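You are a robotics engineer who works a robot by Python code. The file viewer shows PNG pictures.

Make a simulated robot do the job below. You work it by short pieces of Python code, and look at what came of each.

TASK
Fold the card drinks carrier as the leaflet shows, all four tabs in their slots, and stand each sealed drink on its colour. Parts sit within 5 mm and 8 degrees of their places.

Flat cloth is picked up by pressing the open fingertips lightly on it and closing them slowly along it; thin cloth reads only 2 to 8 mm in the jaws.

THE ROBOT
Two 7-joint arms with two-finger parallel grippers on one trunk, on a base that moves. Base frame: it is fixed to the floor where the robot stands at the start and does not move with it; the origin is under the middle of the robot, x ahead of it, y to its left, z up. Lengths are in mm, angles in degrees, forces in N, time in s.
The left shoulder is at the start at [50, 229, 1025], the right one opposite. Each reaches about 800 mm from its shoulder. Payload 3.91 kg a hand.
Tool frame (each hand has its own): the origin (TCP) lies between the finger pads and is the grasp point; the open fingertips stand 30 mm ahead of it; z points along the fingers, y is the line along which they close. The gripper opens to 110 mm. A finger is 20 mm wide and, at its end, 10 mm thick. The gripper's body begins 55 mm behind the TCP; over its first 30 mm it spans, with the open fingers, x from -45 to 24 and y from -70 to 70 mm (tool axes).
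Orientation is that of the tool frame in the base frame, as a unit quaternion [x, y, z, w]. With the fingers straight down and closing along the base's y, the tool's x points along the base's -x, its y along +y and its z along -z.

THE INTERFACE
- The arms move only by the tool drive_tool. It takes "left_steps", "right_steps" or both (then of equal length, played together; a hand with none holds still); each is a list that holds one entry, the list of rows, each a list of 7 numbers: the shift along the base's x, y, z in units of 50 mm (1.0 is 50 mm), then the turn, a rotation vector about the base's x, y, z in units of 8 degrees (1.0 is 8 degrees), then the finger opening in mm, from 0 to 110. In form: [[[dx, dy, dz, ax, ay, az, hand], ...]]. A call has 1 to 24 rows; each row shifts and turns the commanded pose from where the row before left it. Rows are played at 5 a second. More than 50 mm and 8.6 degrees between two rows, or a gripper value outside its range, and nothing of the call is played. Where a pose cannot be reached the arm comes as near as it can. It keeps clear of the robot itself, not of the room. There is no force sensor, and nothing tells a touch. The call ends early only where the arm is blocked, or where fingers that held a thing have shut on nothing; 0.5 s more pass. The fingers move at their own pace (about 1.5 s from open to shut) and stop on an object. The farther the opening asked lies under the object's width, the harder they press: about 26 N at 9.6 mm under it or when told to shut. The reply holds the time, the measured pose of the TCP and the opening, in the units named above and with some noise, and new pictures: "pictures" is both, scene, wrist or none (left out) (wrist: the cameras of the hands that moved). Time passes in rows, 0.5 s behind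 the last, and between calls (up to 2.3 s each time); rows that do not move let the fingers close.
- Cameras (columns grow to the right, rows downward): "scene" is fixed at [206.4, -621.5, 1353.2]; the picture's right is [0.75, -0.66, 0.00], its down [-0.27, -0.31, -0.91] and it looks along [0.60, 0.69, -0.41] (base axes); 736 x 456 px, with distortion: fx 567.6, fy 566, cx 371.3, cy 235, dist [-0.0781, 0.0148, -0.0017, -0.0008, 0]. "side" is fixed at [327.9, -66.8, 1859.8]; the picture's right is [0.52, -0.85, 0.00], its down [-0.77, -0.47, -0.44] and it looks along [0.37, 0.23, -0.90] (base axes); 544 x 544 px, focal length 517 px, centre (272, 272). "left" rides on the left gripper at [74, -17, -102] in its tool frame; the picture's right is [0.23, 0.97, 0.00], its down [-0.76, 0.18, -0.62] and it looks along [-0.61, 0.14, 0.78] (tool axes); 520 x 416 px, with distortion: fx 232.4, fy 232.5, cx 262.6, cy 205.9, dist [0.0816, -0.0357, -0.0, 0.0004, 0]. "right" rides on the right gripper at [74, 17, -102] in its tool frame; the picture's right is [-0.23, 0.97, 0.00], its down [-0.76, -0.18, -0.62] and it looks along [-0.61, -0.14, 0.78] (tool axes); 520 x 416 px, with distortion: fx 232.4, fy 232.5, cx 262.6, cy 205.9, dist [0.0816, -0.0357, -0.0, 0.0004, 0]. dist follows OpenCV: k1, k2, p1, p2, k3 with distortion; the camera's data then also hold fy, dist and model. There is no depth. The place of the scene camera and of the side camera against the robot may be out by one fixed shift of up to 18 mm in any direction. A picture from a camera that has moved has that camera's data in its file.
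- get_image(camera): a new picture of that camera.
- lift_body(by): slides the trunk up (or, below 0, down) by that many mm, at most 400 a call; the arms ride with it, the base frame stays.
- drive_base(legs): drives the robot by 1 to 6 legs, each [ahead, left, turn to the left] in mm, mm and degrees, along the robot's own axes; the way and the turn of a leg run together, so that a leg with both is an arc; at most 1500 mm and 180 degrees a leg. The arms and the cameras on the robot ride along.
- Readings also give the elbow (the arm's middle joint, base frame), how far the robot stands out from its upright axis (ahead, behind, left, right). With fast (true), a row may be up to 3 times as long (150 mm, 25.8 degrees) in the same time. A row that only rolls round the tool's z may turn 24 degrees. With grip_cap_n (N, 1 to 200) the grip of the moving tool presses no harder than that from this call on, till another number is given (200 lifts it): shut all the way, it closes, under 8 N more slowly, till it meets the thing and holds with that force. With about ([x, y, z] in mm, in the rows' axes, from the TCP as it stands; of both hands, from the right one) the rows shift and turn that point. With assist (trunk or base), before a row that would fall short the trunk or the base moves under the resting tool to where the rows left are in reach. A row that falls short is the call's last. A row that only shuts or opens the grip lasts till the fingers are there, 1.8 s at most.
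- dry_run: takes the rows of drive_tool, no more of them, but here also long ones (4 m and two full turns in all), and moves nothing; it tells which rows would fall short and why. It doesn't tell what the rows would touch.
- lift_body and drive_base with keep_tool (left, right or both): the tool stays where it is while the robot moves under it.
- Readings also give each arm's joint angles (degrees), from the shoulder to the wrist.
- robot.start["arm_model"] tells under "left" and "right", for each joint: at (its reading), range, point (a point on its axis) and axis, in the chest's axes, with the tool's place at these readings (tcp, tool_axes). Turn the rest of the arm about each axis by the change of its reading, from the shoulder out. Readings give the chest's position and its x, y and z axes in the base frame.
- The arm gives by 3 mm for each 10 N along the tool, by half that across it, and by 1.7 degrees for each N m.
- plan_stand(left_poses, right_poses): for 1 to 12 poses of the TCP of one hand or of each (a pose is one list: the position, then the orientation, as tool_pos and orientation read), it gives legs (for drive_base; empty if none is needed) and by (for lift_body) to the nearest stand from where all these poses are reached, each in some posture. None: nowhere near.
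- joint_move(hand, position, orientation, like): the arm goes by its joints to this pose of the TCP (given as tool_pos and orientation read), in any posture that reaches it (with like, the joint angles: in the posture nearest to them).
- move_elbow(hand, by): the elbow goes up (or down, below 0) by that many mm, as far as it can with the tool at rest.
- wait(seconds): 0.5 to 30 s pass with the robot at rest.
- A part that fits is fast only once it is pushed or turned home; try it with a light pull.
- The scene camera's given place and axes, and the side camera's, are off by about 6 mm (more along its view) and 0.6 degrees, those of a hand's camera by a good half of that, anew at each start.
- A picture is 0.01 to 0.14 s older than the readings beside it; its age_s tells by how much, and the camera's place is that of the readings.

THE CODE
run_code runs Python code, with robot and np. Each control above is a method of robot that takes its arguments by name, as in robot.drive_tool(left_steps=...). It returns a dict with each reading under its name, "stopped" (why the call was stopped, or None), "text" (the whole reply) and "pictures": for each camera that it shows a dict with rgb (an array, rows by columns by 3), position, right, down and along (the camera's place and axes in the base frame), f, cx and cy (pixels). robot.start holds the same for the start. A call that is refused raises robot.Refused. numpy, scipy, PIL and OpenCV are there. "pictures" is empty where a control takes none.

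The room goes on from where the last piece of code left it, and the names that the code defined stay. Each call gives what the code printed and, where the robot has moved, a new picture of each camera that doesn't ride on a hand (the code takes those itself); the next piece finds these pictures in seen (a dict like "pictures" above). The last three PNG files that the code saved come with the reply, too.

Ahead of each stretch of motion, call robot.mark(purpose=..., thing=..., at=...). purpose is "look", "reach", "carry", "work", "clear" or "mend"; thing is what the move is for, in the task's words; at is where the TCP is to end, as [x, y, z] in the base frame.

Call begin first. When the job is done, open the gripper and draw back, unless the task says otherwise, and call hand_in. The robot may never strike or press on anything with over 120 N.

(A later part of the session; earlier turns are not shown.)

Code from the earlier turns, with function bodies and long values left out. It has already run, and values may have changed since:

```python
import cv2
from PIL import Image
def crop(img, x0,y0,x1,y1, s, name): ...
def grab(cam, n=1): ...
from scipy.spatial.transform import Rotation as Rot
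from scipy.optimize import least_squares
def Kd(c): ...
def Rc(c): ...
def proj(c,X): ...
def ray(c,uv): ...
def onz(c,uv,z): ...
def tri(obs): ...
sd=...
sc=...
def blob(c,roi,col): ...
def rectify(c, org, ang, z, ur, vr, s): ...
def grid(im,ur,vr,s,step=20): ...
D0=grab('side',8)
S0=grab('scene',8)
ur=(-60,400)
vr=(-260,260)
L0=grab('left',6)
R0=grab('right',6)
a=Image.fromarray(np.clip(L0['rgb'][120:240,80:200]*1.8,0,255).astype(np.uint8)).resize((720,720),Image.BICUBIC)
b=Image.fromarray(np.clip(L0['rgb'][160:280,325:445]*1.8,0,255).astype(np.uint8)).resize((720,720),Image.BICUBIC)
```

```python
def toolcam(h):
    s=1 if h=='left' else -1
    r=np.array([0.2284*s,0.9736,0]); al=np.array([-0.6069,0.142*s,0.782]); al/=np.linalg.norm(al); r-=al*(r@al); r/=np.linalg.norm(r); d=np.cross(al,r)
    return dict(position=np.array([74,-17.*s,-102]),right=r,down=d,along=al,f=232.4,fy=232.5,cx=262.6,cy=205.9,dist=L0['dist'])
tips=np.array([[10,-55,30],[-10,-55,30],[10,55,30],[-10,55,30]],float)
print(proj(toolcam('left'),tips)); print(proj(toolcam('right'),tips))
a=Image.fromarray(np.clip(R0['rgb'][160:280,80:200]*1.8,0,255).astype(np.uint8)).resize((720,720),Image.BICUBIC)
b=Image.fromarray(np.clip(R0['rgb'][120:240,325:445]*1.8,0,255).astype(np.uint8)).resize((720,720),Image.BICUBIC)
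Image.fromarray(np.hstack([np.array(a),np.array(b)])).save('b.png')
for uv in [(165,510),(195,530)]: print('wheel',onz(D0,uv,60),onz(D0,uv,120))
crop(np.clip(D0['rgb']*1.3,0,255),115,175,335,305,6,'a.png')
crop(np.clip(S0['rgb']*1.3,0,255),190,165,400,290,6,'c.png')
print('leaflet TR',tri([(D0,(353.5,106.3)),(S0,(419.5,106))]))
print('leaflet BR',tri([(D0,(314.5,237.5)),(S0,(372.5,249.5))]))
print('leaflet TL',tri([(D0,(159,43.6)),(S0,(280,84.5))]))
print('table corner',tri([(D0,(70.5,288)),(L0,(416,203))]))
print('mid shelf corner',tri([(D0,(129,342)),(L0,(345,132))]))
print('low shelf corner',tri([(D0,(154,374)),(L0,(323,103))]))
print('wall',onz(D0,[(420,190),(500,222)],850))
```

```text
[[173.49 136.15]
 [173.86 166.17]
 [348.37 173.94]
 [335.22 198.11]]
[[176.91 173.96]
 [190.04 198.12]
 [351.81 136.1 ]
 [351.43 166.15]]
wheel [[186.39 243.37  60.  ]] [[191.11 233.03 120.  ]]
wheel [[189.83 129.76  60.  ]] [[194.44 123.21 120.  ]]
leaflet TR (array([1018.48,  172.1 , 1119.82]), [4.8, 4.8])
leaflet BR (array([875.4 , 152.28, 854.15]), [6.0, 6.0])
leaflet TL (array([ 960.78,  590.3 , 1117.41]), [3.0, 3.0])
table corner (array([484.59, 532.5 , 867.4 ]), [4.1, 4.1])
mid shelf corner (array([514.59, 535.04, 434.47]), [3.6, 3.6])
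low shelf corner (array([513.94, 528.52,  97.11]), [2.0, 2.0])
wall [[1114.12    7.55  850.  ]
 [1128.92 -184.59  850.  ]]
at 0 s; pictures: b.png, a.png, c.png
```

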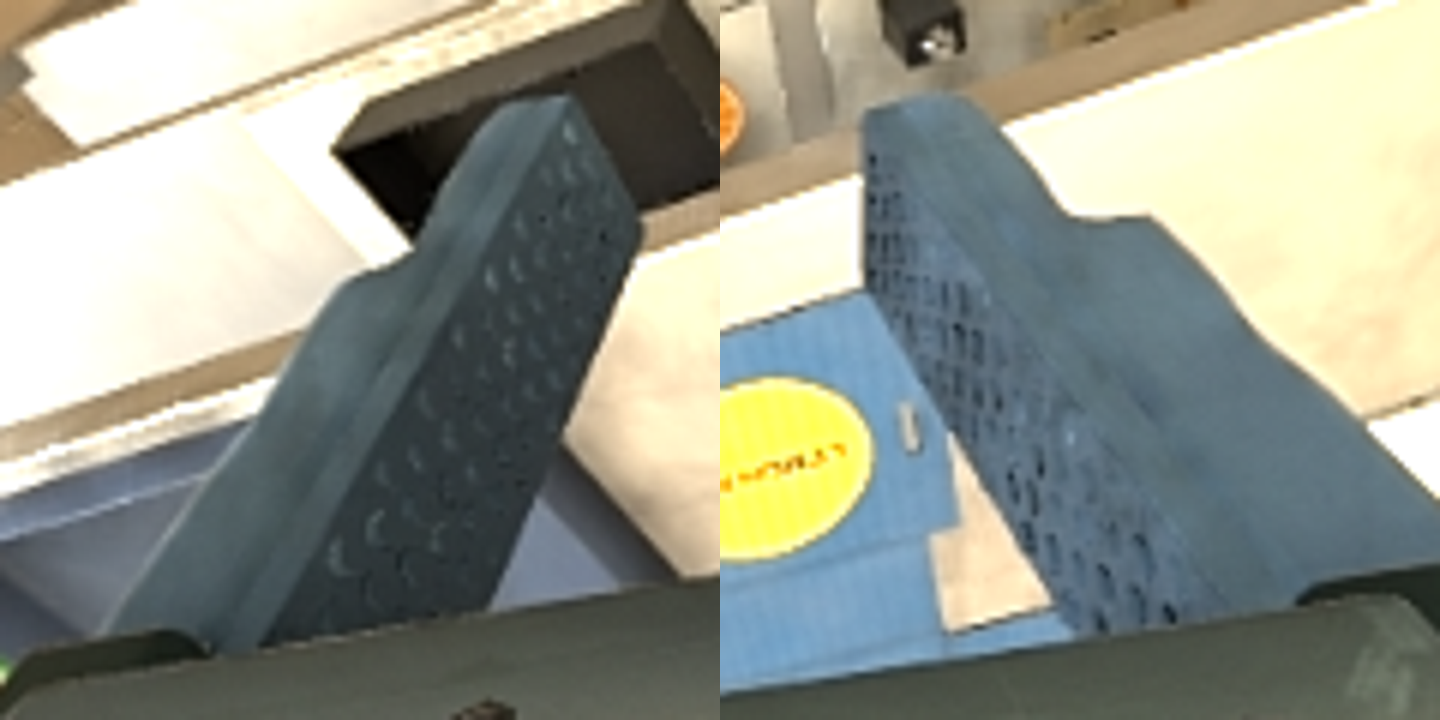

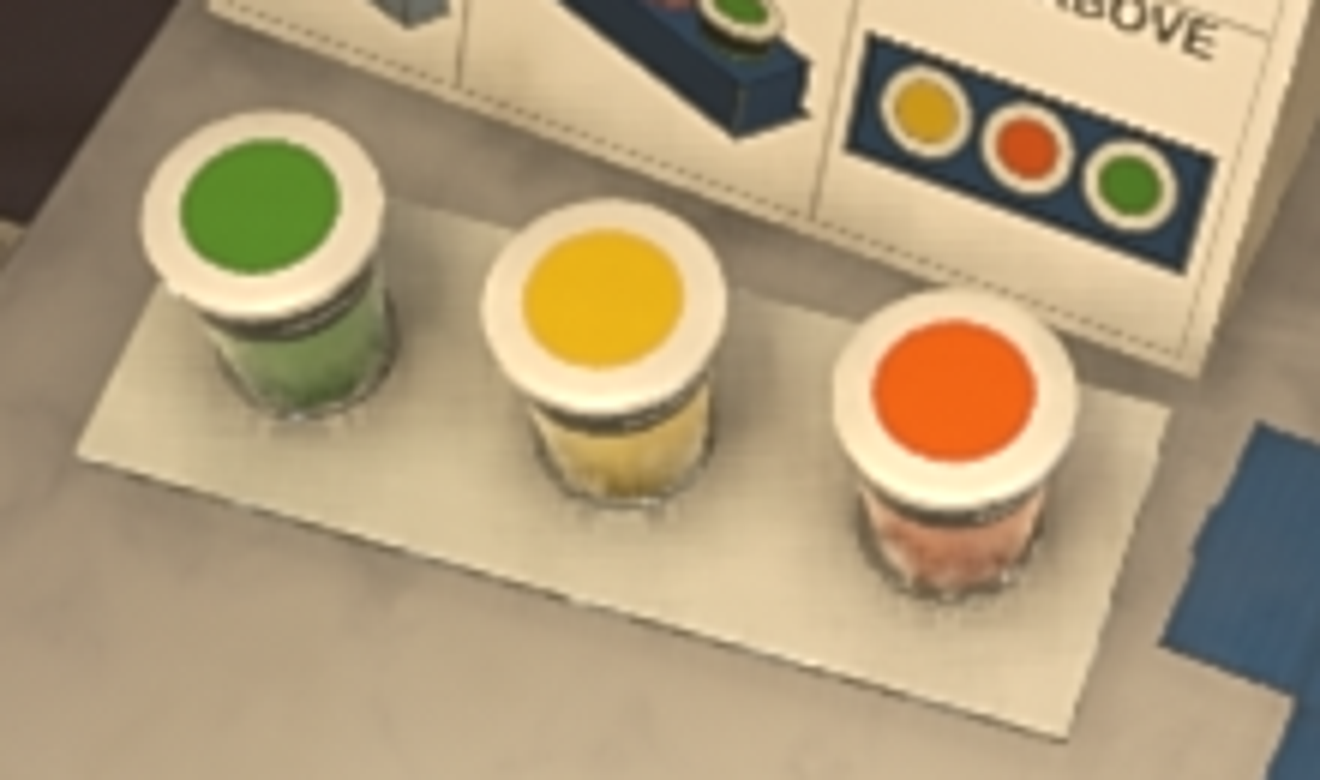

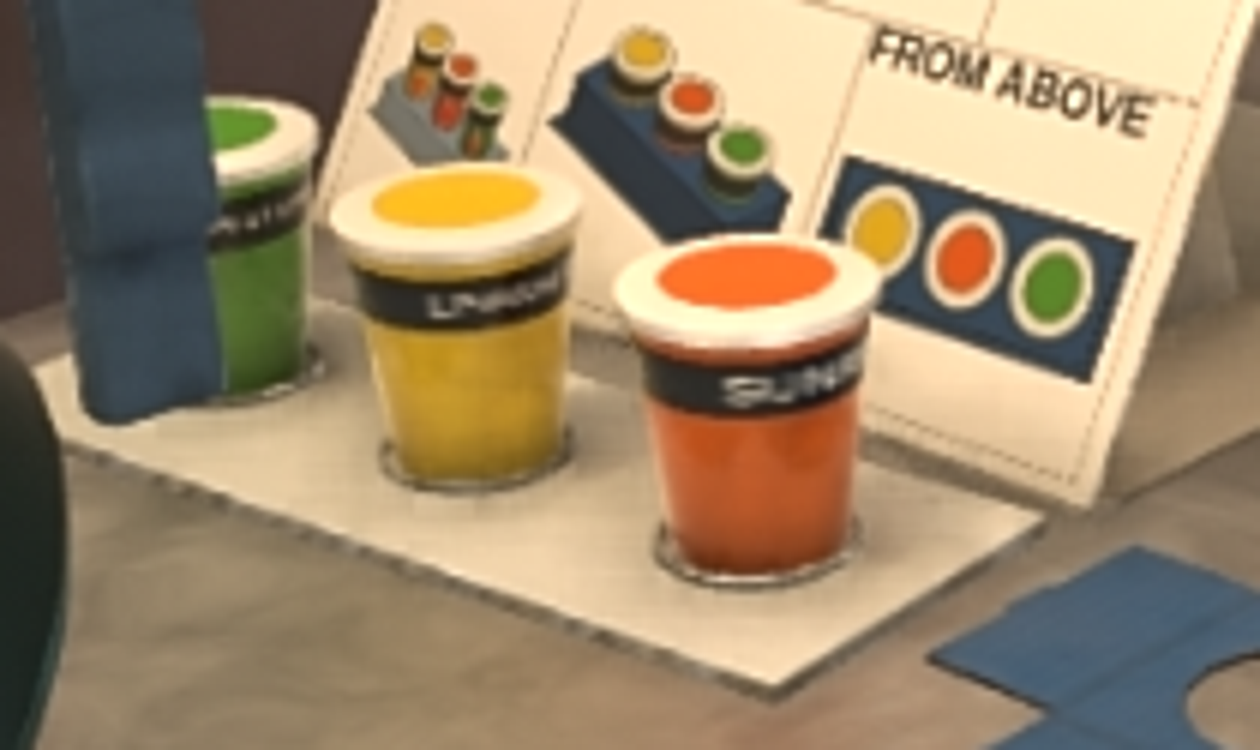

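```python
class Fr:
    def __init__(s,org,ang): s.o=np.array(org,float); s.ang=ang; s.R=Rot.from_euler('z',ang,degrees=True).as_matrix()
    def w(s,p): return np.array(p,float)@s.R.T+s.o
    def l(s,p): return (np.array(p,float)-s.o)@s.R
C=Fr([629,-112,848],8.3)
for col,rd,rs in (('y',(198,210,234,240),(248,190,285,205)),('o',(257,225,292,255),(296,203,333,218))):
    a=blob(D0,rd,col); b=blob(S0,rs,col); X,e=tri([(D0,a[0]),(S0,b[0])]); print(col,a,X,e,C.l(X))
a=blob(D0,(142,195,175,223),'g'); print('g',C.l(onz(D0,a[0],X[2])))
print('leaflet',C.l([[1018.5,172,1120],[875,152,854]]))
AM=robot.start['arm_model']
def fk(h,q,full=False):
    m=AM[h]; R=np.eye(3); t=np.zeros(3); pts=[]
    for i in range(7):
        ax=np.array(m['axis'][i]); ax=ax/np.linalg.norm(ax); p=np.array(m['point'][i]); pts.append(R@p+t)
        Ri=cv2.Rodrigues(ax*np.radians(q[i]-m['at'][i]))[0]
        t=R@(p-Ri@p)+t; R=R@Ri
    out=(R@np.array(m['tcp'])+t, R@np.array(m['tool_axes']).T)
    return out+(np.array(pts),) if full else out
RD=np.diag([-1.,1,-1])
def ori(yaw=0,pitch=0,roll=0):
    # card-frame orientation. pitch>0: wrist toward the robot; roll>0: wrist to the right
    return (Rot.from_euler('x',roll,degrees=True)*Rot.from_euler('y',-pitch,degrees=True)*Rot.from_euler('z',yaw,degrees=True)).as_matrix()@RD
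def ik(h,p,R,q0=None):
    m=AM[h]; rg=np.array(m['range']); q0=np.clip(m['at'] if q0 is None else q0,rg[:,0]+1,rg[:,1]-1); mid=rg.mean(1); hw=(rg[:,1]-rg[:,0])/2
    def f(q):
        a,B=fk(h,q); return np.r_[a-p,200*cv2.Rodrigues(B@R.T)[0].ravel(),1.0*((q-mid)/hw)**3]
    r=least_squares(f,q0,bounds=(rg[:,0],rg[:,1]),max_nfev=80); return r.x,np.linalg.norm(r.fun[:6])
tests=[('right',[224,-152,30],ori()),('right',[280,0,30],ori(90)),('right',[280,0,30],ori(-90)),('left',[224,152,30],ori()),('left',[140,100,30],ori(0,35)),
('left',[63,165,30],ori(-90)),('right',[63,-165,30],ori(90)),('right',[-5,0,30],ori()),('left',[-5,100,30],ori()),('left',[30,165,30],ori(-90,40)),('left',[225,565,85],ori()),('right',[190,-50,130],ori(0,-20)),('right',[130,-50,105],ori(90,90))]
for zc in (1025,1150):
  for h,p,R in tests:
    ch=np.array([-285,40,zc-848]); q,e=ik(h,np.array(p)-ch,R); print(zc,h,p,q.round(0),round(e,1),'elbow',(fk(h,q,True)[2][3]+ch).round(0))
```

```text
y (array([215.01, 224.38]), (22.647520065307617, 26.445240020751953)) [741.01 320.74 951.72] [3.9, 3.9] [173.3  412.03 103.72]
o (array([273.5 , 239.72]), (23.12052345275879, 26.82196044921875)) [772.88 199.49 952.28] [4.0, 4.0] [187.34 287.46 104.28]
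g [[155.93 539.02 104.28]]
leaflet [[426.42 224.8  272.  ]
 [281.53 225.72   6.  ]]
1025 right [224, -152, 30] [  99.   39.  -96.   89.  -83.   90. -130.] 0.0 elbow [  15. -369.  216.]
1025 right [280, 0, 30] [ 115.   14. -119.   94.  -90.   62. -172.] 111.9 elbow [  47. -245.  295.]
1025 right [280, 0, 30] [ 101.    8. -101.   59.  -76.   87.  -41.] 0.0 elbow [  70. -215.  230.]
1025 left [224, 152, 30] [ 103.   27. -102.   85.  -78.   86. -123.] 0.0 elbow [ 44. 392. 239.]
1025 left [140, 100, 30] [ 110.   26. -107.  125. -115.   79.  -76.] 0.0 elbow [ 37. 389. 268.]
1025 left [63, 165, 30] [  81.   36.  -71.  128.  -90.  108. -172.] 34.8 elbow [ 26. 434. 140.]
1025 right [63, -165, 30] [  75.   46.  -63.  134.  -89.  115. -172.] 64.3 elbow [ -11. -399.  127.]
1025 right [-5, 0, 30] [111.  23. -99. 129. -75.  77. -78.] 0.0 elbow [  40. -291.  280.]
1025 left [-5, 100, 30] [ 111.   27. -100.  131.  -75.   78.  -79.] 0.0 elbow [ 32. 393. 277.]
1025 left [30, 165, 30] [ 119.   28. -112.  144. -111.   84. -151.] 38.1 elbow [ 16. 396. 309.]
1025 left [225, 565, 85] [ 105.   64.  -95.   67.  -90.   99. -172.] 27.4 elbow [-85. 538. 216.]
1025 right [190, -50, 130] [ 115.   17. -107.   69.  -49.  103. -130.] 0.0 elbow [  41. -261.  299.]
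1025 right [130, -50, 105] [ 134.   -4. -142.  142. -152.  105. -109.] 0.0 elbow [  -2. -157.  380.]
1150 right [224, -152, 30] [  86.   38.  -99.   88.  -93.   78. -130.] 0.0 elbow [  20. -365.  281.]
1150 right [280, 0, 30] [ 113.    1. -143.   90.  -90.   35. -172.] 92.6 elbow [  58. -185.  406.]
1150 right [280, 0, 30] [ 85.   8. -98.  57. -89.  80. -40.] 0.0 elbow [  73. -212.  272.]
1150 left [224, 152, 30] [  87.   26. -100.   84.  -92.   78. -122.] 0.0 elbow [ 51. 390. 283.]
1150 left [140, 100, 30] [  89.   24. -113.  121. -138.   79.  -71.] 0.0 elbow [ 55. 380. 291.]
1150 left [63, 165, 30] [ 124.   15. -147.  127.  -90.   36. -172.] 17.7 elbow [ 24. 338. 459.]
1150 right [63, -165, 30] [ 121.   35. -147.  133. -105.   49. -172.] 35.3 elbow [  -3. -356.  422.]
1150 right [-5, 0, 30] [  90.   21. -107.  127. -101.   76.  -73.] 0.0 elbow [  61. -284.  294.]
1150 left [-5, 100, 30] [  89.   26. -107.  129. -102.   77.  -75.] 0.0 elbow [ 52. 386. 291.]
1150 left [30, 165, 30] [  99.   20. -136.  144. -151.   88. -132.] 8.5 elbow [ 59. 364. 335.]
1150 left [225, 565, 85] [  92.   65.  -99.   68.  -90.   83. -172.] 23.0 elbow [-85. 541. 305.]
1150 right [190, -50, 130] [ 100.   20. -105.   75.  -62.   94. -128.] 0.0 elbow [  60. -275.  348.]
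1150 right [130, -50, 105] [ 106.   -3. -147.  130. -164.  115. -114.] 17.1 elbow [  67. -161.  369.]
at 0 s; pictures: none, as the robot has not moved
```

```python
from scipy.spatial.transform import Slerp
from scipy.interpolate import PchipInterpolator
st=robot.start
CMD={h:(np.array(st[h+'_tool_pos']),RD.copy(),110.) for h in ('left','right')}
LAST=st; LOG=[]
def spline(start,wps,n=None,speed=32,rs=6.0,ease=True):
    # smooth path through way points (pos,R,grip); gives absolute poses, one per row
    P=[start]+list(wps); d=[max(np.linalg.norm(b[0]-a[0])/speed,np.degrees(Rot.from_matrix(b[1]@a[1].T).magnitude())/rs,0.3) for a,b in zip(P,P[1:])]
    s=np.r_[0,np.cumsum(d)]
    if n is None: n=int(np.ceil(s[-1]))+1
    t=np.arange(1,n+1)/n
    if ease: t=0.5*t+0.5*(3*t*t-2*t**3)
    t=np.minimum(t*s[-1],s[-1])
    pp=PchipInterpolator(s,np.array([p[0] for p in P]))(t); RR=Slerp(s,Rot.from_matrix(np.array([p[1] for p in P])))(t).as_matrix()
    gg=[P[min(max(np.searchsorted(s,x-1e-9),1),len(P)-1)][2] for x in t]
    return [(pp[i],RR[i],float(gg[i])) for i in range(n)]
def rows(start,poses):
    out=[]; a=start
    for b in poses:
        out.append([float(x) for x in np.r_[(b[0]-a[0])/50,np.degrees(Rot.from_matrix(b[1]@a[1].T).as_rotvec())/8,b[2]]]); a=b
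    return out
def pad(d):
    n=max(len(v) for v in d.values()); return {h:list(v)+[v[-1]]*(n-len(v)) for h,v in d.items()},n
def dry(**d):
    d,n=pad(d); r=robot.dry_run(**{h+'_steps':[rows(CMD[h],v)] for h,v in d.items()}); print(r['text']); return r
def show(r):
    for h in ('left','right'):
        p=np.array(r[h+'_tool_pos']); R=Rot.from_quat(r[h+'_orientation']).as_matrix()
        print(h,'tcp',C.l(p),'err',(p-CMD[h][0])@C.R,'rot',np.degrees(Rot.from_matrix(R@CMD[h][1].T).as_rotvec())@C.R,'grip',r[h+'_grip_width'],'q',np.round(r[h+'_joint angles']))
    print('t',r['clock'],'stopped',r['stopped'],'chest',r['chest position'])
def play(left=None,right=None,quiet=False,**kw):
    global LAST
    d,n=pad({h:v for h,v in (('left',left),('right',right)) if v})
    for i in range(0,n,24):
        r=robot.drive_tool(**{h+'_steps':[rows(CMD[h],v[i:i+24])] for h,v in d.items()},**kw)
        for h,v in d.items(): CMD[h]=v[i:i+24][-1]
        LAST=r; LOG.append((dict(CMD),{k:v for k,v in r.items() if k!='pictures'}))
        if r['stopped']: print(r['text']); break
    if not quiet: show(r)
    return r
def pose(p,R,g,F=None):
    F=F or C; return (F.w(p),F.R@R,float(g))
def tip(p,R,g,off=(0,0,30),F=None):
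    # pose that puts the tool-frame point off at card point p
    return pose(np.array(p,float)-R@np.array(off,float),R,g,F)
V=Fr([280,-50,848],0)
T=lambda p,R,g: tip(p,R,g,F=V)
Ls=[T([202,155,60],ori(),104),T([202,155,0],ori(),104),T([202,73,35],ori(),104),T([187,90,3],ori(),80),T([187,90,3],ori(),80),T([187,90,3],ori(),80),T([187,90,3],ori(),80),T([130,90,10],ori(0,40),80),T([130,90,10],ori(0,40),80),T([60,90,10],ori(0,40),80),T([20,90,10],ori(0,40),80),T([-5,90,3],ori(0,10),80)]
Rs=[T([187,-90,60],ori(),80),T([187,-90,3],ori(),80),T([187,-90,3],ori(),80),T([202,-155,0],ori(),104),T([202,-73,35],ori(),104),T([345,-75,0],ori(),104),T([260,-75,35],ori(),104),T([290,-75,0],ori(),104),T([182,-75,100],ori(),104),T([125,-75,110],ori(),104),T([80,-75,105],ori(),104),T([25,-75,58],ori(),104)]
dry(left=Ls,right=Rs);
```

```text
left hand would fall short: row 11, 12 (row 11: joint 4 at its end (1 is at the shoulder); short by 16.0 mm and 0.0 degrees; another posture of the arm reaches the last pose; with assist the robot looks for a place from which the rows are in reach)
at 0 s; pictures: scene, side
```

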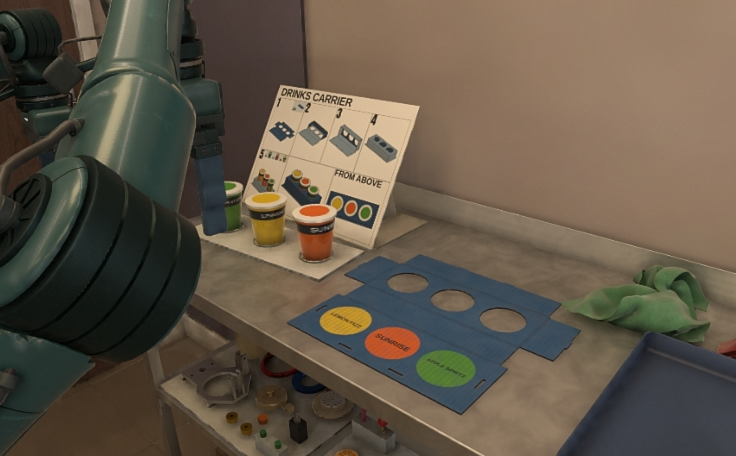

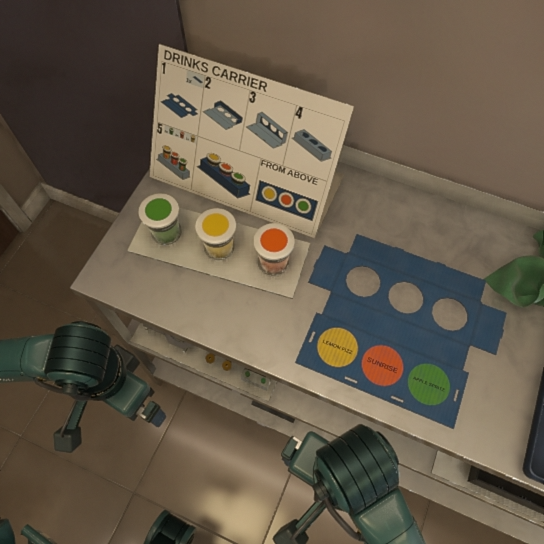

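```python
tg=C.w([-282,70,0])[:2]; leg=Rot.from_euler('z',-4.15,degrees=True).as_matrix()[:2,:2]@tg; print(tg,leg)
robot.mark(purpose='reach',thing='card drinks carrier',at=[float(x) for x in np.r_[tg,0]+C.R@CMD['right'][0]])
r=robot.drive_base(legs=[[float(leg[0]),float(leg[1]),8.3]]); print(r['text']); LAST=r
print({k:v for k,v in r['pictures']['scene'].items() if k!='rgb'})
L1=grab('left',4); R1=grab('right',4)
crop(L1['rgb'],0,0,520,416,2,'a.png'); crop(R1['rgb'],0,0,520,416,2,'b.png')
```

```text
[339.85 -83.44] [ 332.92 -107.82]
clock: 6.5
left_tool_pos: [610.4, 183.0, 1114.5]
left_orientation: [-0.06, 0.998, 0.0, 0.0]
left_grip_width: 110.2
left_joint angles: [129.3, 47.9, -85.9, 101.9, -54.7, 115.2, -116.9]
left_elbow: [449.5, 398.5, 1168.1]
right_tool_pos: [694.2, -124.3, 1176.2]
right_orientation: [-0.06, 0.998, 0.0, 0.0]
right_grip_width: 110.1
right_joint angles: [133.5, 21.9, -89.3, 74.7, -52.9, 115.2, -118.3]
right_elbow: [581.4, -367.3, 1229.1]
trunk travel left (down, up): [-245.0, 258.0]
robot x, y, heading: [276.2, -72.2, 7.0]
stands out: [451.0, 295.0, 509.0, 389.0]
chest position: [282.3, -74.3, 1023.9]
chest axes: [[0.9929, 0.1191, 0.0], [-0.1191, 0.9929, 0.0], [0.0, 0.0, 1.0]]
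stopped in leg 1: the robot was blocked (the scanner: something stands in the base's way); the commanded pose is now the measured one
{'position': array([ 206.4, -621.5, 1353.2]), 'right': array([ 0.75, -0.66,  0.  ]), 'down': array([-0.27, -0.31, -0.91]), 'along': array([ 0.6 ,  0.69, -0.41]), 'f': 567.6, 'cx': 371.3, 'cy': 235.0, 'fy': 566.0, 'dist': array([-0.08,  0.01, -0.  , -0.  ,  0.  ]), 'model': 'radial', 'age_s': 0.071}
at 6 s; pictures: scene, side, a.png, b.png
```

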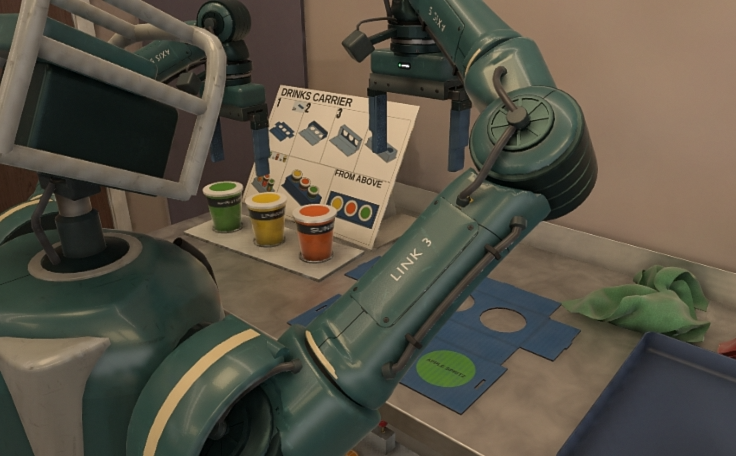

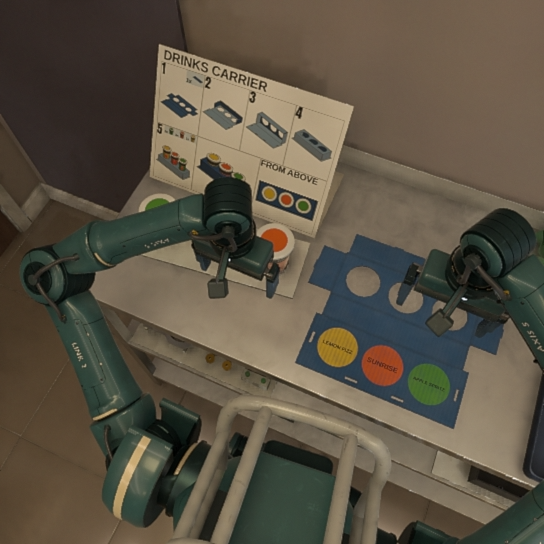

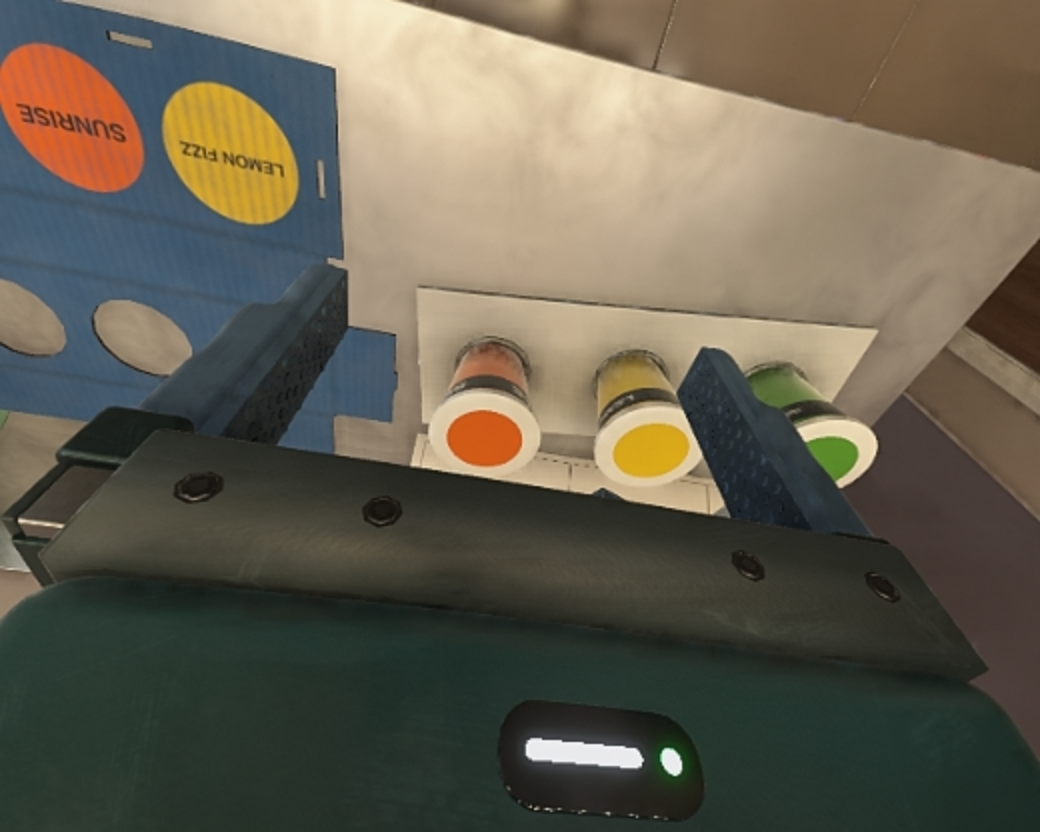

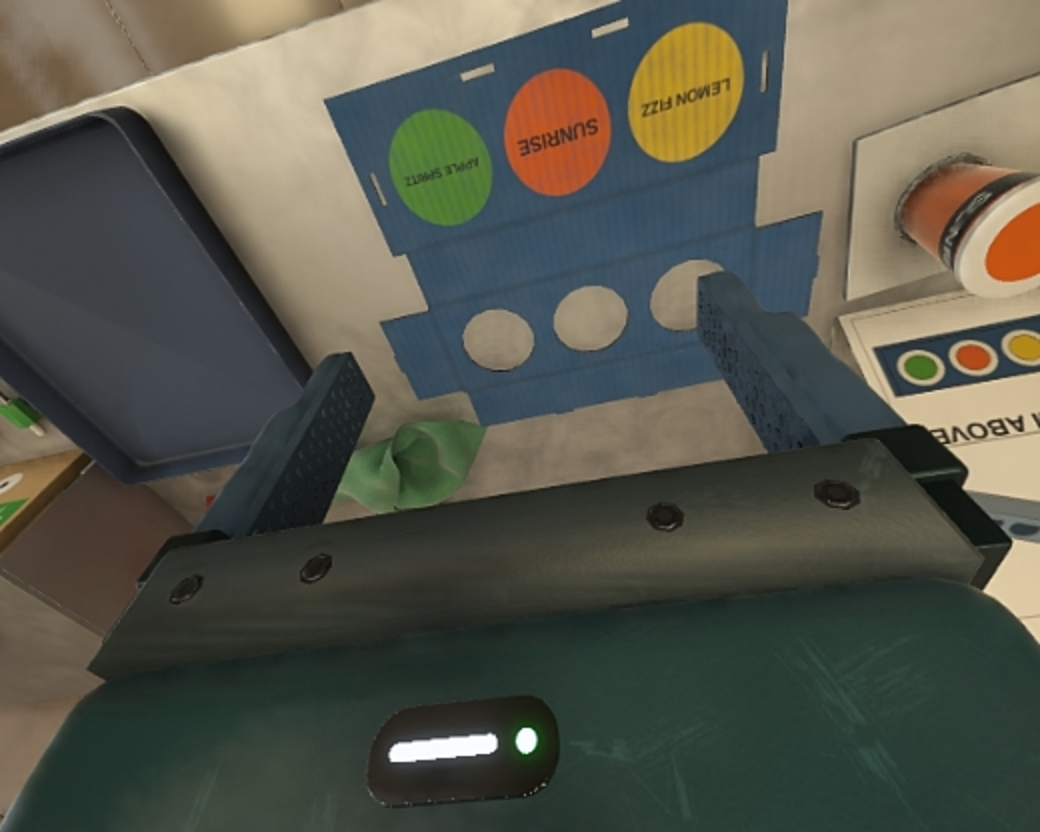

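```python
def grab(cam, n=1, verbose=False):
    ps=[robot.get_image(camera=cam)['pictures'][cam] for i in range(n)]
    p=dict(ps[-1]); p['rgb']=np.mean([q['rgb'].astype(np.float32) for q in ps],0)
    for k in ('position','right','down','along'): p[k]=np.mean([q[k] for q in ps],0)
    if verbose:
        for q in ps: print(q['position'],np.array(q['along'])*100)
    p['name']=cam
    return p
L1=grab('left',5,True); R1=grab('right',5,True)
print(robot.get_image(camera='left')['text'])
for h,c in (('left',L1),('right',R1)):
    p=np.array(LAST[h+'_tool_pos']); R=Rot.from_quat(LAST[h+'_orientation']).as_matrix(); CMD[h]=(p,R,110.)
    print(h,(c['position']-p)@R, Rc(c)@R*100)
for h,c in (('left',L0),('right',R0)):
    p=np.array(st[h+'_tool_pos']); R=Rot.from_quat(st[h+'_orientation']).as_matrix()
    print(h,(c['position']-p)@R, Rc(c)@R*100)
print(C.l(LAST['chest position']))
ur=(-60,400); vr=(-260,260)
for c,n in ((L1,'a.png'),(R1,'b.png')):
    im=rectify(c,C.o,C.ang,850,ur,vr,2.2); im=np.clip(im*1.4,0,255)
    Image.fromarray(grid(im,ur,vr,2.2)).save(n)
```

```text
[ 538.7  158.8 1217.8] [ 58.6   21.45 -78.14]
[ 538.7  158.8 1217.8] [ 58.6   21.45 -78.14]
[ 538.7  158.8 1217.8] [ 58.6   21.45 -78.14]
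[ 538.7  158.8 1217.8] [ 58.6   21.45 -78.14]
[ 538.7  158.8 1217.8] [ 58.6   21.45 -78.14]
[ 619.1 -113.9 1278.3] [ 61.86  -6.89 -78.27]
[ 619.1 -113.9 1278.3] [ 61.86  -6.89 -78.27]
[ 619.1 -113.9 1278.3] [ 61.86  -6.89 -78.27]
[ 619.1 -113.9 1278.3] [ 61.86  -6.89 -78.27]
[ 619.1 -113.9 1278.3] [ 61.86  -6.89 -78.27]
taken
left [  74.08  -15.44 -103.3 ] [[ 22.66  97.4   -0.18]
 [-76.14  17.6  -62.41]
 [-60.75  14.27  78.14]]
right [  73.31   19.32 -102.1 ] [[-22.85  97.35   0.04]
 [-76.2  -17.87 -62.24]
 [-60.59 -14.25  78.27]]
left [  73.1  -18.  -103.8] [[ 22.84  97.36   0.05]
 [-76.13  17.9  -62.33]
 [-60.69  14.2   78.2 ]]
right [  73.04   17.85 -101.5 ] [[-22.68  97.4   -0.18]
 [-76.16 -17.85 -62.31]
 [-60.72 -13.99  78.21]]
[-337.63   87.35  175.9 ]
at 6 s; pictures: a.png, b.png
```

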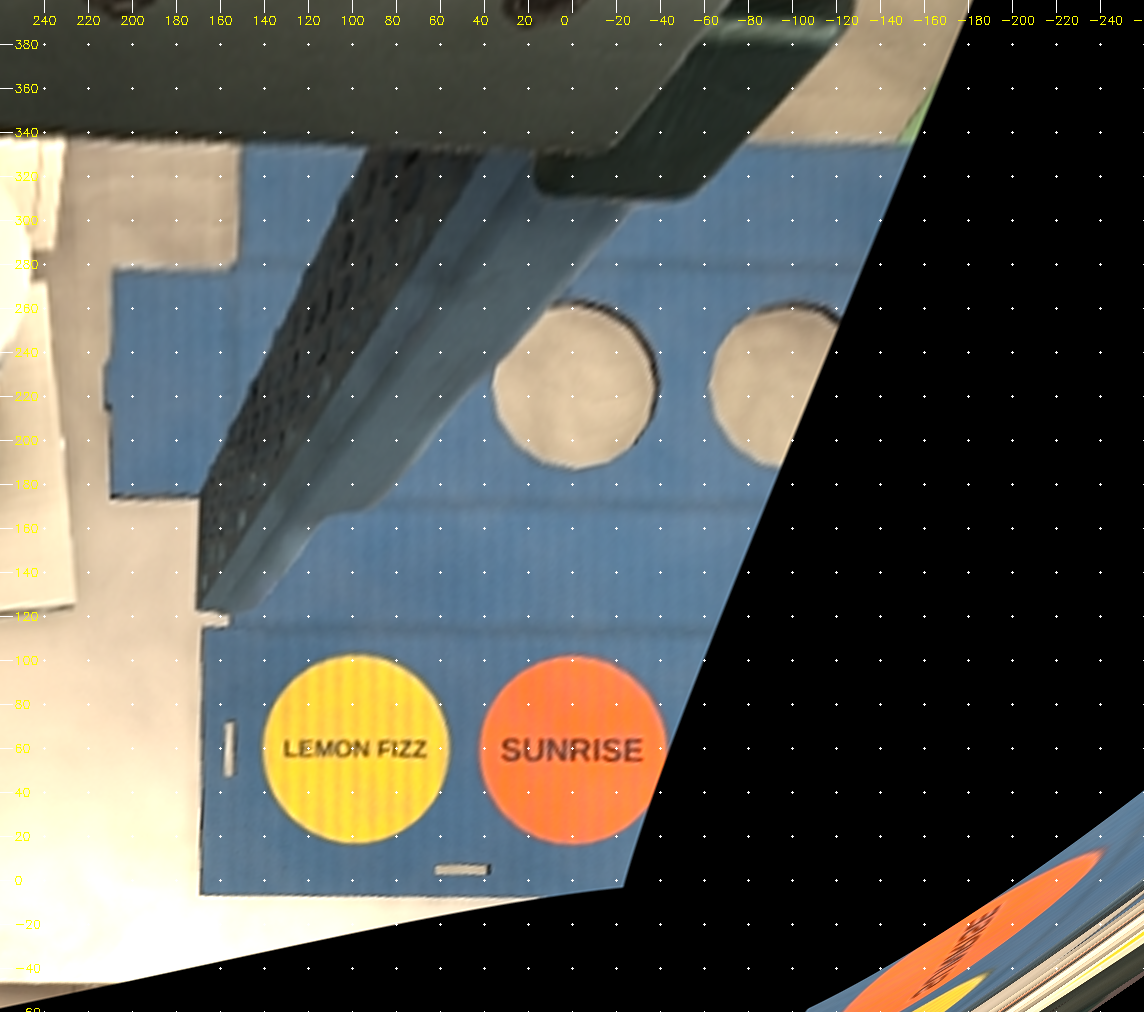

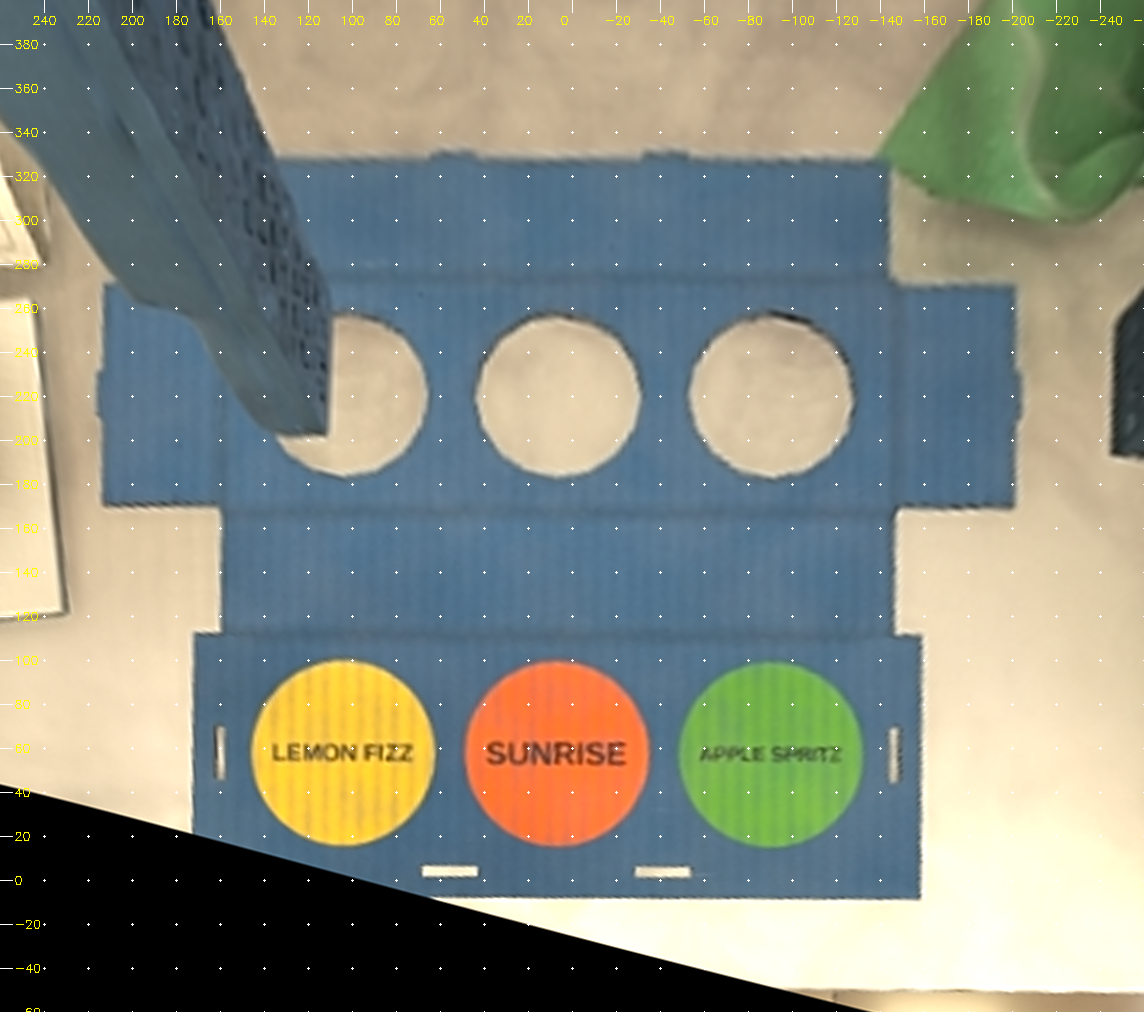

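```python
from scipy.ndimage import map_coordinates, gaussian_filter
def ortho(M):
    U,_,Vt=np.linalg.svd(M); return U@Vt
def toolpose(c,h):
    t=toolcam(h); R=ortho(Rc(c).T@Rc(t)); m=np.array([73.6,-17.3*(1 if h=='left' else -1),-102.4]); return c['position']-R@m,R
def corr(c,x):
    c=dict(c); R=ortho(Rc(c)); c['position']=c['position']+x[:3]@R
    R=Rot.from_rotvec(np.radians(x[3:6])).as_matrix()@R; c['right'],c['down'],c['along']=R; return c
for c,n in ((L0,'left'),(R0,'right'),(S0,'scene'),(D0,'side')): c['name']=n
DN=['fw','h1','h2','h3','fe','tw','se','s0','s1','fv','sp','cr','cu','hr','hu','t']
dim0=dict(fw=165,h1=119,h2=175,h3=283,fe=338,tw=153,se=208,s0=178,s1=280,fv=150,sp=96.5,cr=42,cu=65,hr=37.5,hu=229,t=2.5)
def samples(d):
    # rows: u,v,nu,nv,kind (0 outline, 1..3 colour discs)
    S=[]
    def seg(a,b,n,k,skip=None):
        for t in np.linspace(0.12,0.88,k):
            if skip and skip(t): continue
            S.append([a[0]+(b[0]-a[0])*t,a[1]+(b[1]-a[1])*t,n[0],n[1],0])
    seg((0,-d['fw']),(0,d['fw']),(-1,0),24)
    seg((d['fe'],-d['fv']),(d['fe'],d['fv']),(1,0),24,lambda t:abs(abs(t-.5)-.16)<.06)
    for s in (1,-1):
        seg((0,s*d['fw']),(d['h1'],s*d['fw']),(0,s),12); seg((d['h1']+5,s*d['tw']),(d['h2']-3,s*d['tw']),(0,s),6)
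        seg((d['s0'],s*d['se']),(d['s1'],s*d['se']),(0,s),12,lambda t:abs(t-.5)<.17)
        seg((d['s0'],s*(d['tw']+5)),(d['s0'],s*d['se']),(-1,0),6); seg((d['s1'],s*(d['tw']+5)),(d['s1'],s*d['se']),(1,0),6)
        seg((d['h3']+5,s*d['fv']),(d['fe']-8,s*d['fv']),(0,s),5)
    for k,s in enumerate((1,0,-1)):
        for a in np.arange(24)*np.pi/12+.1:
            n=np.array([np.cos(a),np.sin(a)])
            S.append([d['cu']+d['cr']*n[0],s*d['sp']+d['cr']*n[1],n[0],n[1],k+1]); S.append([d['hu']+d['hr']*n[0],s*d['sp']+d['hr']*n[1],-n[0],-n[1],0])
    return np.array(S)
def pts3(S,F,c,t):
    X=F.w(np.c_[S[:,:2],np.full(len(S),t)]); N=np.c_[S[:,2:4],np.zeros(len(S))]@F.R.T
    low=(np.sum(N*(c['position']-X),1)>0)&(S[:,4]==0); X[low,2]-=t; return X,N
def boxpts(x,y,z): return np.array([[a,b,c] for a in x for b in y for c in z],float)
def handboxes(g,h='left'):
    B=[]
    for s in (1,-1):
        B+= [boxpts((-10,10),(s*g/2,s*(g/2+10)),(0,30)),boxpts((-10,10),(s*g/2,s*(g/2+18)),(-45,6)),boxpts((-12,12),(s*g/2,s*(g/2+20)),(-58,-40))]
    return B+[boxpts((-45,24),(-72,72),(-115,-55)),boxpts((-48,48),(-48,48),(-245,-115)),boxpts((60,112),np.array([-22,22])+(-20 if h=='left' else 20),(-140,-90))]
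def handmask(c,h,g,p,R):
    m=np.zeros(c['rgb'].shape[:2],np.uint8)
    for b in handboxes(g)[:6]: cv2.fillConvexPoly(m,cv2.convexHull(np.clip(proj(c,b@R.T+p),-2000,2000).astype(np.int32)),1)
    poly=np.array([[0,240],[40,200],[450,268],[520,340],[520,416],[0,416]]); 
    if h=='right': poly[:,0]=522-poly[:,0]
    cv2.fillPoly(m,[poly.astype(np.int32)],1); return cv2.dilate(m,np.ones((13,13),np.uint8))
def measure(c,S,F,t,rng=5,mask=None):
    X,N=pts3(S,F,c,t); T=np.cross([0,0,1],N); a=proj(c,X); tt=proj(c,X+T)-a; n=np.c_[tt[:,1],-tt[:,0]]; n/=np.linalg.norm(n,axis=1,keepdims=True); n*=np.sign(np.sum(n*(proj(c,X+N)-a),1))[:,None]
    im=c['rgb']; H,W=im.shape[:2]; ch=[im[...,0],-im[...,0],-im[...,0],im[...,2]-im[...,1]]; s=np.arange(-rng,rng+.01,.1); out=[]
    Y=(X-c['position'])@Rc(c).T
    for i in range(len(S)):
        if Y[i,2]<10 or np.hypot(Y[i,0],Y[i,1])>1.45*Y[i,2] or not(6<a[i,0]<W-7 and 6<a[i,1]<H-7): continue
        if mask is not None and mask[int(a[i,1]),int(a[i,0])]: continue
        pr=np.mean([map_coordinates(ch[int(S[i,4])],(a[i]+s[:,None]*n[i]+k*np.array([n[i,1],-n[i,0]]))[:,::-1].T,order=1,mode='nearest') for k in (-1,-.5,0,.5,1)],0)
        g=gaussian_filter(pr,6,order=1,mode='nearest'); j=np.argmax(g)
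        if g[j]>1.0 and 5<j<len(s)-6: out.append([i,*(a[i]+s[j]*n[i]),*n[i]])
    return np.array(out).reshape(-1,5)
CN=['left','right','scene','side']
tipobs={'left':np.array([[563/6+80,88/6+120],[563/6+80,268/6+120],[157/6+325,80/6+160],[80/6+325,218/6+160]])-.5,'right':np.array([[570/6+80,94/6+160],[645/6+80,226/6+160],[143/6+325,108/6+120],[143/6+325,286/6+120]])-.5}
VIEWS=[(L0,110),(R0,110),(L1,110),(R1,110),(S0,0),(D0,0)]
X0=np.r_[624,-110,848,8.3,[dim0[k] for k in DN],np.zeros(28)]
def unpack(x): return Fr(x[:3],x[3]),dict(zip(DN,x[4:20])),{k:x[20+7*i:27+7*i] for i,k in enumerate(CN)}
def bundle(x,rngs=(7,4,3),zprior=None):
    for rng in rngs:
        F,d,K=unpack(x); S=samples(d); obs=[]
        for c,g in VIEWS:
            cc=corr(c,K[c['name']]); m=handmask(cc,c['name'],g,*toolpose(c,c['name'])) if c['name'] in ('left','right') else None
            obs.append(measure(cc,S,F,d['t'],rng,m))
        def res(x,parts=False):
            F,d,K=unpack(x); S=samples(d); r=[]
            for (c,g),o in zip(VIEWS,obs):
                cc=corr(c,K[c['name']]); s=S[o[:,0].astype(int)]; X,N=pts3(s,F,cc,d['t'])
                r.append((np.sum((proj(cc,X)-o[:,1:3])*o[:,3:5],1)+K[c['name']][6]*np.where(s[:,4]==0,1,np.where(s[:,4]==3,0,-1)))/.4)
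            if parts: return r
            for h,c in (('left',L0),('right',R0)):
                p,R=toolpose(c,h); r.append((proj(corr(c,K[h]),tips@R.T+p)-tipobs[h]).ravel()/.7)
            for k in CN: r.append(K[k]/(np.array([2,2,3,.3,.3,.3,.3]) if k in CN[:2] else np.array([12,12,14,.6,.6,.6,.3])))
            return np.concatenate(r)
        sol=least_squares(res,x,loss='soft_l1' if rng>4 else 'cauchy',f_scale=2.0,x_scale='jac'); x=sol.x
    print([(len(r),round(float(np.median(abs(r))*.4),2)) for r in res(x,True)])
    sg=np.sqrt(np.diag(np.linalg.inv(sol.jac.T@sol.jac))); F,d,K=unpack(x); print(x[:4],sg[:4]); print({k:round(float(v),1) for k,v in d.items()}); print(K); return x
XB=bundle(X0,(8,5,3,3))
```

```text
[(4, 0.77), (105, 0.1), (106, 0.12), (223, 0.05), (259, 0.07), (260, 0.06)]
[ 618.99 -102.91  858.89    8.19] [0.44 0.44 0.76 0.04]
{'fw': 161.5, 'h1': 104.2, 'h2': 179.2, 'h3': -566.5, 'fe': 328.2, 'tw': 149.5, 'se': 202.5, 's0': 173.9, 's1': 272.3, 'fv': 146.4, 'sp': 94.5, 'cr': 40.5, 'cu': 64.0, 'hr': 35.8, 'hu': 223.0, 't': 3.3}
{'left': array([-0.8 ,  0.99,  2.65, -0.44, -0.11,  0.12, -0.12]), 'right': array([ 0.6 , -0.62, -0.98,  0.01, -0.38, -0.03, -0.15]), 'scene': array([-9.25, -3.33, 16.2 , -0.13,  0.48, -0.55, -0.13]), 'side': array([-8.8 , -8.19, -0.17,  0.23, -0.01, -0.08, -0.26])}
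at 6 s; pictures: none, as the robot has not moved
```

```python
def unpack(x):
    d=dict(zip(DN,x[4:20])); d.update(h1=116.5,h2=170.5,h3=275.5); return Fr(x[:3],x[3]),d,{k:x[20+7*i:27+7*i] for i,k in enumerate(CN)}
import inspect
def bundle(x,rngs=(4,3),zprior=None):
    x=x.copy(); x[5:8]=0
    for rng in rngs:
        F,d,K=unpack(x); S=samples(d); obs=[]
        for c,g in VIEWS:
            cc=corr(c,K[c['name']]); m=handmask(cc,c['name'],g,*toolpose(c,c['name'])) if c['name'] in ('left','right') else None
            if 'mask' in c: m=c['mask'] if m is None else m|c['mask']
            obs.append(measure(cc,S,F,d['t'],rng,m))
        def res(x,parts=False):
            F,d,K=unpack(x); S=samples(d); r=[]
            for (c,g),o in zip(VIEWS,obs):
                cc=corr(c,K[c['name']]); s=S[o[:,0].astype(int)]
                if c is L0 or c is R0: cc['position']=cc['position']+x[5:8]
                X,N=pts3(s,F,cc,d['t'])
                r.append((np.sum((proj(cc,X)-o[:,1:3])*o[:,3:5],1)+K[c['name']][6]*np.where(s[:,4]==0,1,np.where(s[:,4]==3,0,-1)))/.4)
            if parts: return r
            r.append(x[5:8]/[3,3,.5])
            if zprior: r.append([(x[2]-zprior[0])/zprior[1]])
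            for h,c in (('left',L0),('right',R0)):
                p,R=toolpose(c,h); r.append((proj(corr(c,K[h]),tips@R.T+p)-tipobs[h]).ravel()/.7)
            for k in CN: r.append(K[k]/(np.array([2,2,3,.3,.3,.3,.3]) if k in CN[:2] else np.array([12,12,14,.6,.6,.6,.3])))
            return np.concatenate(r)
        sol=least_squares(res,x,loss='soft_l1' if rng>4 else 'cauchy',f_scale=2.0,x_scale='jac'); x=sol.x
    print([(len(r),round(float(np.median(abs(r))*.4),2)) for r in res(x,True)])
    sg=np.sqrt(np.diag(np.linalg.inv(sol.jac.T@sol.jac))); F,d,K=unpack(x); print(x[:4],sg[:4],x[5:8]); print({k:round(float(v),1) for k,v in d.items()}); print(K); return x
XB=bundle(XB); C,DM,KC=unpack(XB)
cc=lambda c: corr(c,KC[c['name']])
CUP={}
for col,rd,rs,rl in (('y',(198,210,234,240),(248,190,285,205),(302,208,348,243)),('o',(257,225,292,255),(296,203,333,218),(220,202,265,237))):
    X,e=tri([(cc(D0),blob(D0,rd,col)[0]),(cc(S0),blob(S0,rs,col)[0]),(cc(L1),blob(L1,rl,col)[0])]); CUP[col]=X; print(col,X,e,C.l(X))
CUP['g']=onz(cc(D0),blob(D0,(142,195,175,223),'g')[0],CUP['y'][2])[0]; print(C.l(CUP['g']))
print('leaflet',C.l(tri([(cc(D0),(353.5,106.3)),(cc(S0),(419.5,106))])[0]),C.l(tri([(cc(D0),(314.5,237.5)),(cc(S0),(372.5,249.5))])[0]))
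for h,c in (('left',L1),('right',R1)): CMD[h]=toolpose(c,h)+(110.,)
Lp=spline(CMD['left'],[tip([175,160,130],ori(),104),tip([201,155,35],ori(),104)],n=11)
Rp=spline(CMD['right'],[tip([186,-90,35],ori(),80)],n=11)
for p in Lp: print(C.l(p[0]))
dry(left=Lp,right=Rp);
```

```text
[(6, 0.69), (104, 0.08), (108, 0.11), (228, 0.09), (270, 0.08), (270, 0.05)]
[ 619.53 -103.44  855.63    7.91] [0.58 0.5  1.18 0.11] [-2.44  2.14  0.13]
{'fw': 162.6, 'h1': 116.5, 'h2': 170.5, 'h3': 275.5, 'fe': 330.8, 'tw': 150.5, 'se': 204.0, 's0': 175.3, 's1': 274.6, 'fv': 147.6, 'sp': 95.2, 'cr': 40.8, 'cu': 64.4, 'hr': 36.1, 'hu': 224.8, 't': 3.4}
{'left': array([-0.75,  0.26,  2.95, -0.16, -0.1 , -0.1 , -0.1 ]), 'right': array([ 1.22, -0.99, -1.01,  0.12, -0.06, -0.22, -0.11]), 'scene': array([-12.43,  -2.03,  11.12,  -0.11,   0.17,  -0.66,  -0.12]), 'side': array([-11.06,  -7.43,  -4.41,   0.11,  -0.15,  -0.32,  -0.24])}
y [736.4  330.88 957.31] [0.3, 0.5, 0.8] [175.49 414.12 101.68]
o [767.64 209.43 957.18] [0.3, 0.2, 0.5] [189.73 289.53 101.56]
[161.99 539.4  101.68]
leaflet [431.55 228.72 265.82] [283.28 228.73   4.14]
[ 46.66 270.15 257.06]
[ 68.01 248.63 251.1 ]
[ 91.76 225.   240.96]
[115.74 202.01 226.34]
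[138.09 182.29 207.73]
[157.37 168.02 186.39]
[172.67 160.58 164.04]
[184.26 158.11 139.49]
[192.86 156.43 111.31]
[198.26 155.44  85.1 ]
[201. 155.  65.]
every row is in reach
at 6 s; pictures: scene, side
```

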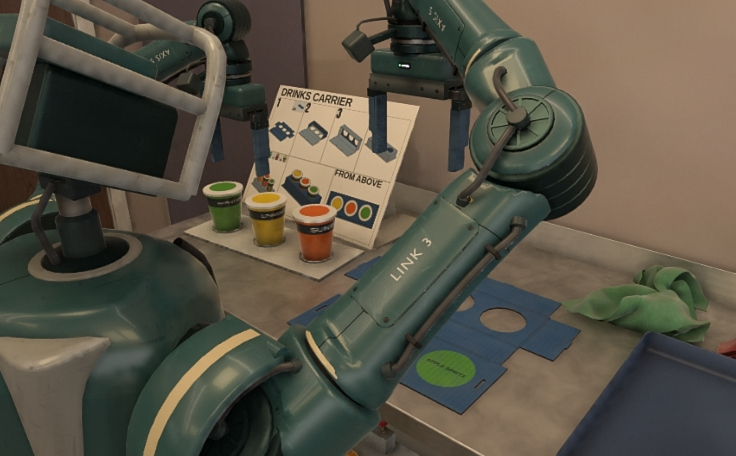

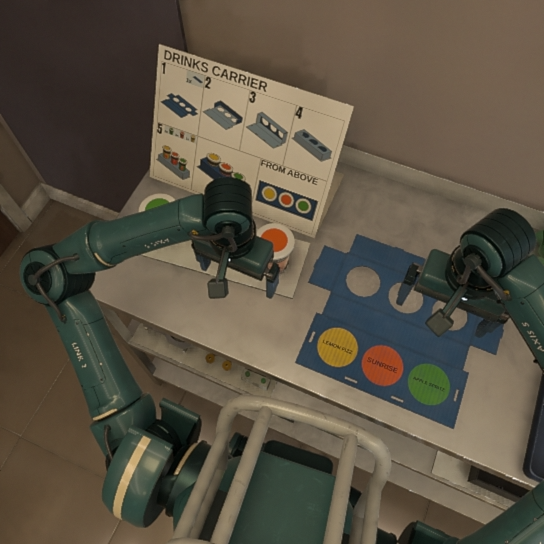

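```python
def mark(purpose,thing,p): robot.mark(purpose=purpose,thing=thing,at=[round(float(x),1) for x in p[-1][0]])
mark('reach','left end flap of the card carrier',Lp)
r=play(left=Lp,right=Rp)
def hands(n=3,save=True):
    L=grab('left',n); R=grab('right',n)
    for h,c in (('left',L),('right',R)):
        p,Q=toolpose(c,h); print(h,'by cam',C.l(p),'err',(p-CMD[h][0])@C.R,'rot',np.degrees(Rot.from_matrix(Q@CMD[h][1].T).as_rotvec())@C.R)
    if save:
        crop(np.clip(L['rgb'][::-1,::-1]*1.2,0,255),0,130,520,416,2.5,'a.png'); crop(np.clip(R['rgb'][::-1,::-1]*1.2,0,255),0,130,520,416,2.5,'b.png')
    return L,R
L2,R2=hands(4)
VIEWS+= [(L2,104),(R2,80)]
XB=bundle(XB,(8,5,3))
```

```text
left tcp [200.37 152.64  64.67] err [-0.63 -2.36 -0.33] rot [-0.22  0.13  0.  ] grip 104.1 q [ 111.   19. -107.   75.  -68.   86. -127.]
right tcp [186.98 -91.34  65.97] err [ 0.98 -1.34  0.97] rot [ 0.11 -0.01  0.  ] grip 80.0 q [ 112.   30. -108.   82.  -70.   87. -133.]
t 9.1 stopped None chest [281.8, -73.5, 1023.3]
left by cam [201.28 153.62  63.82] err [ 0.28 -1.38 -1.18] rot [-0.06  0.1  -0.03]
right by cam [186.88 -90.2   67.61] err [ 0.88 -0.2   2.61] rot [-0.01 -0.03  0.11]
[(7, 0.51), (103, 0.12), (108, 0.2), (229, 0.12), (270, 0.08), (270, 0.05), (59, 0.19), (68, 0.16)]
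[ 620.53 -102.71  858.17    8.03] [0.3  0.31 0.53 0.06] [-1.32  1.61 -0.1 ]
{'fw': 161.7, 'h1': 116.5, 'h2': 170.5, 'h3': 275.5, 'fe': 329.6, 'tw': 149.7, 'se': 202.9, 's0': 174.5, 's1': 273.4, 'fv': 146.8, 'sp': 94.9, 'cr': 40.7, 'cu': 64.2, 'hr': 36.2, 'hu': 224.0, 't': 2.8}
{'left': array([-1.05,  0.18,  2.16,  0.01, -0.15, -0.  , -0.  ]), 'right': array([ 0.88, -1.95, -0.5 ,  0.33, -0.26, -0.23, -0.06]), 'scene': array([-11.38,  -3.01,  15.26,  -0.16,   0.25,  -0.57,   0.01]), 'side': array([-10.37,  -5.93,  -1.57,  -0.  ,  -0.13,  -0.19,  -0.16])}
at 9 s; pictures: scene, side, a.png, b.png
```

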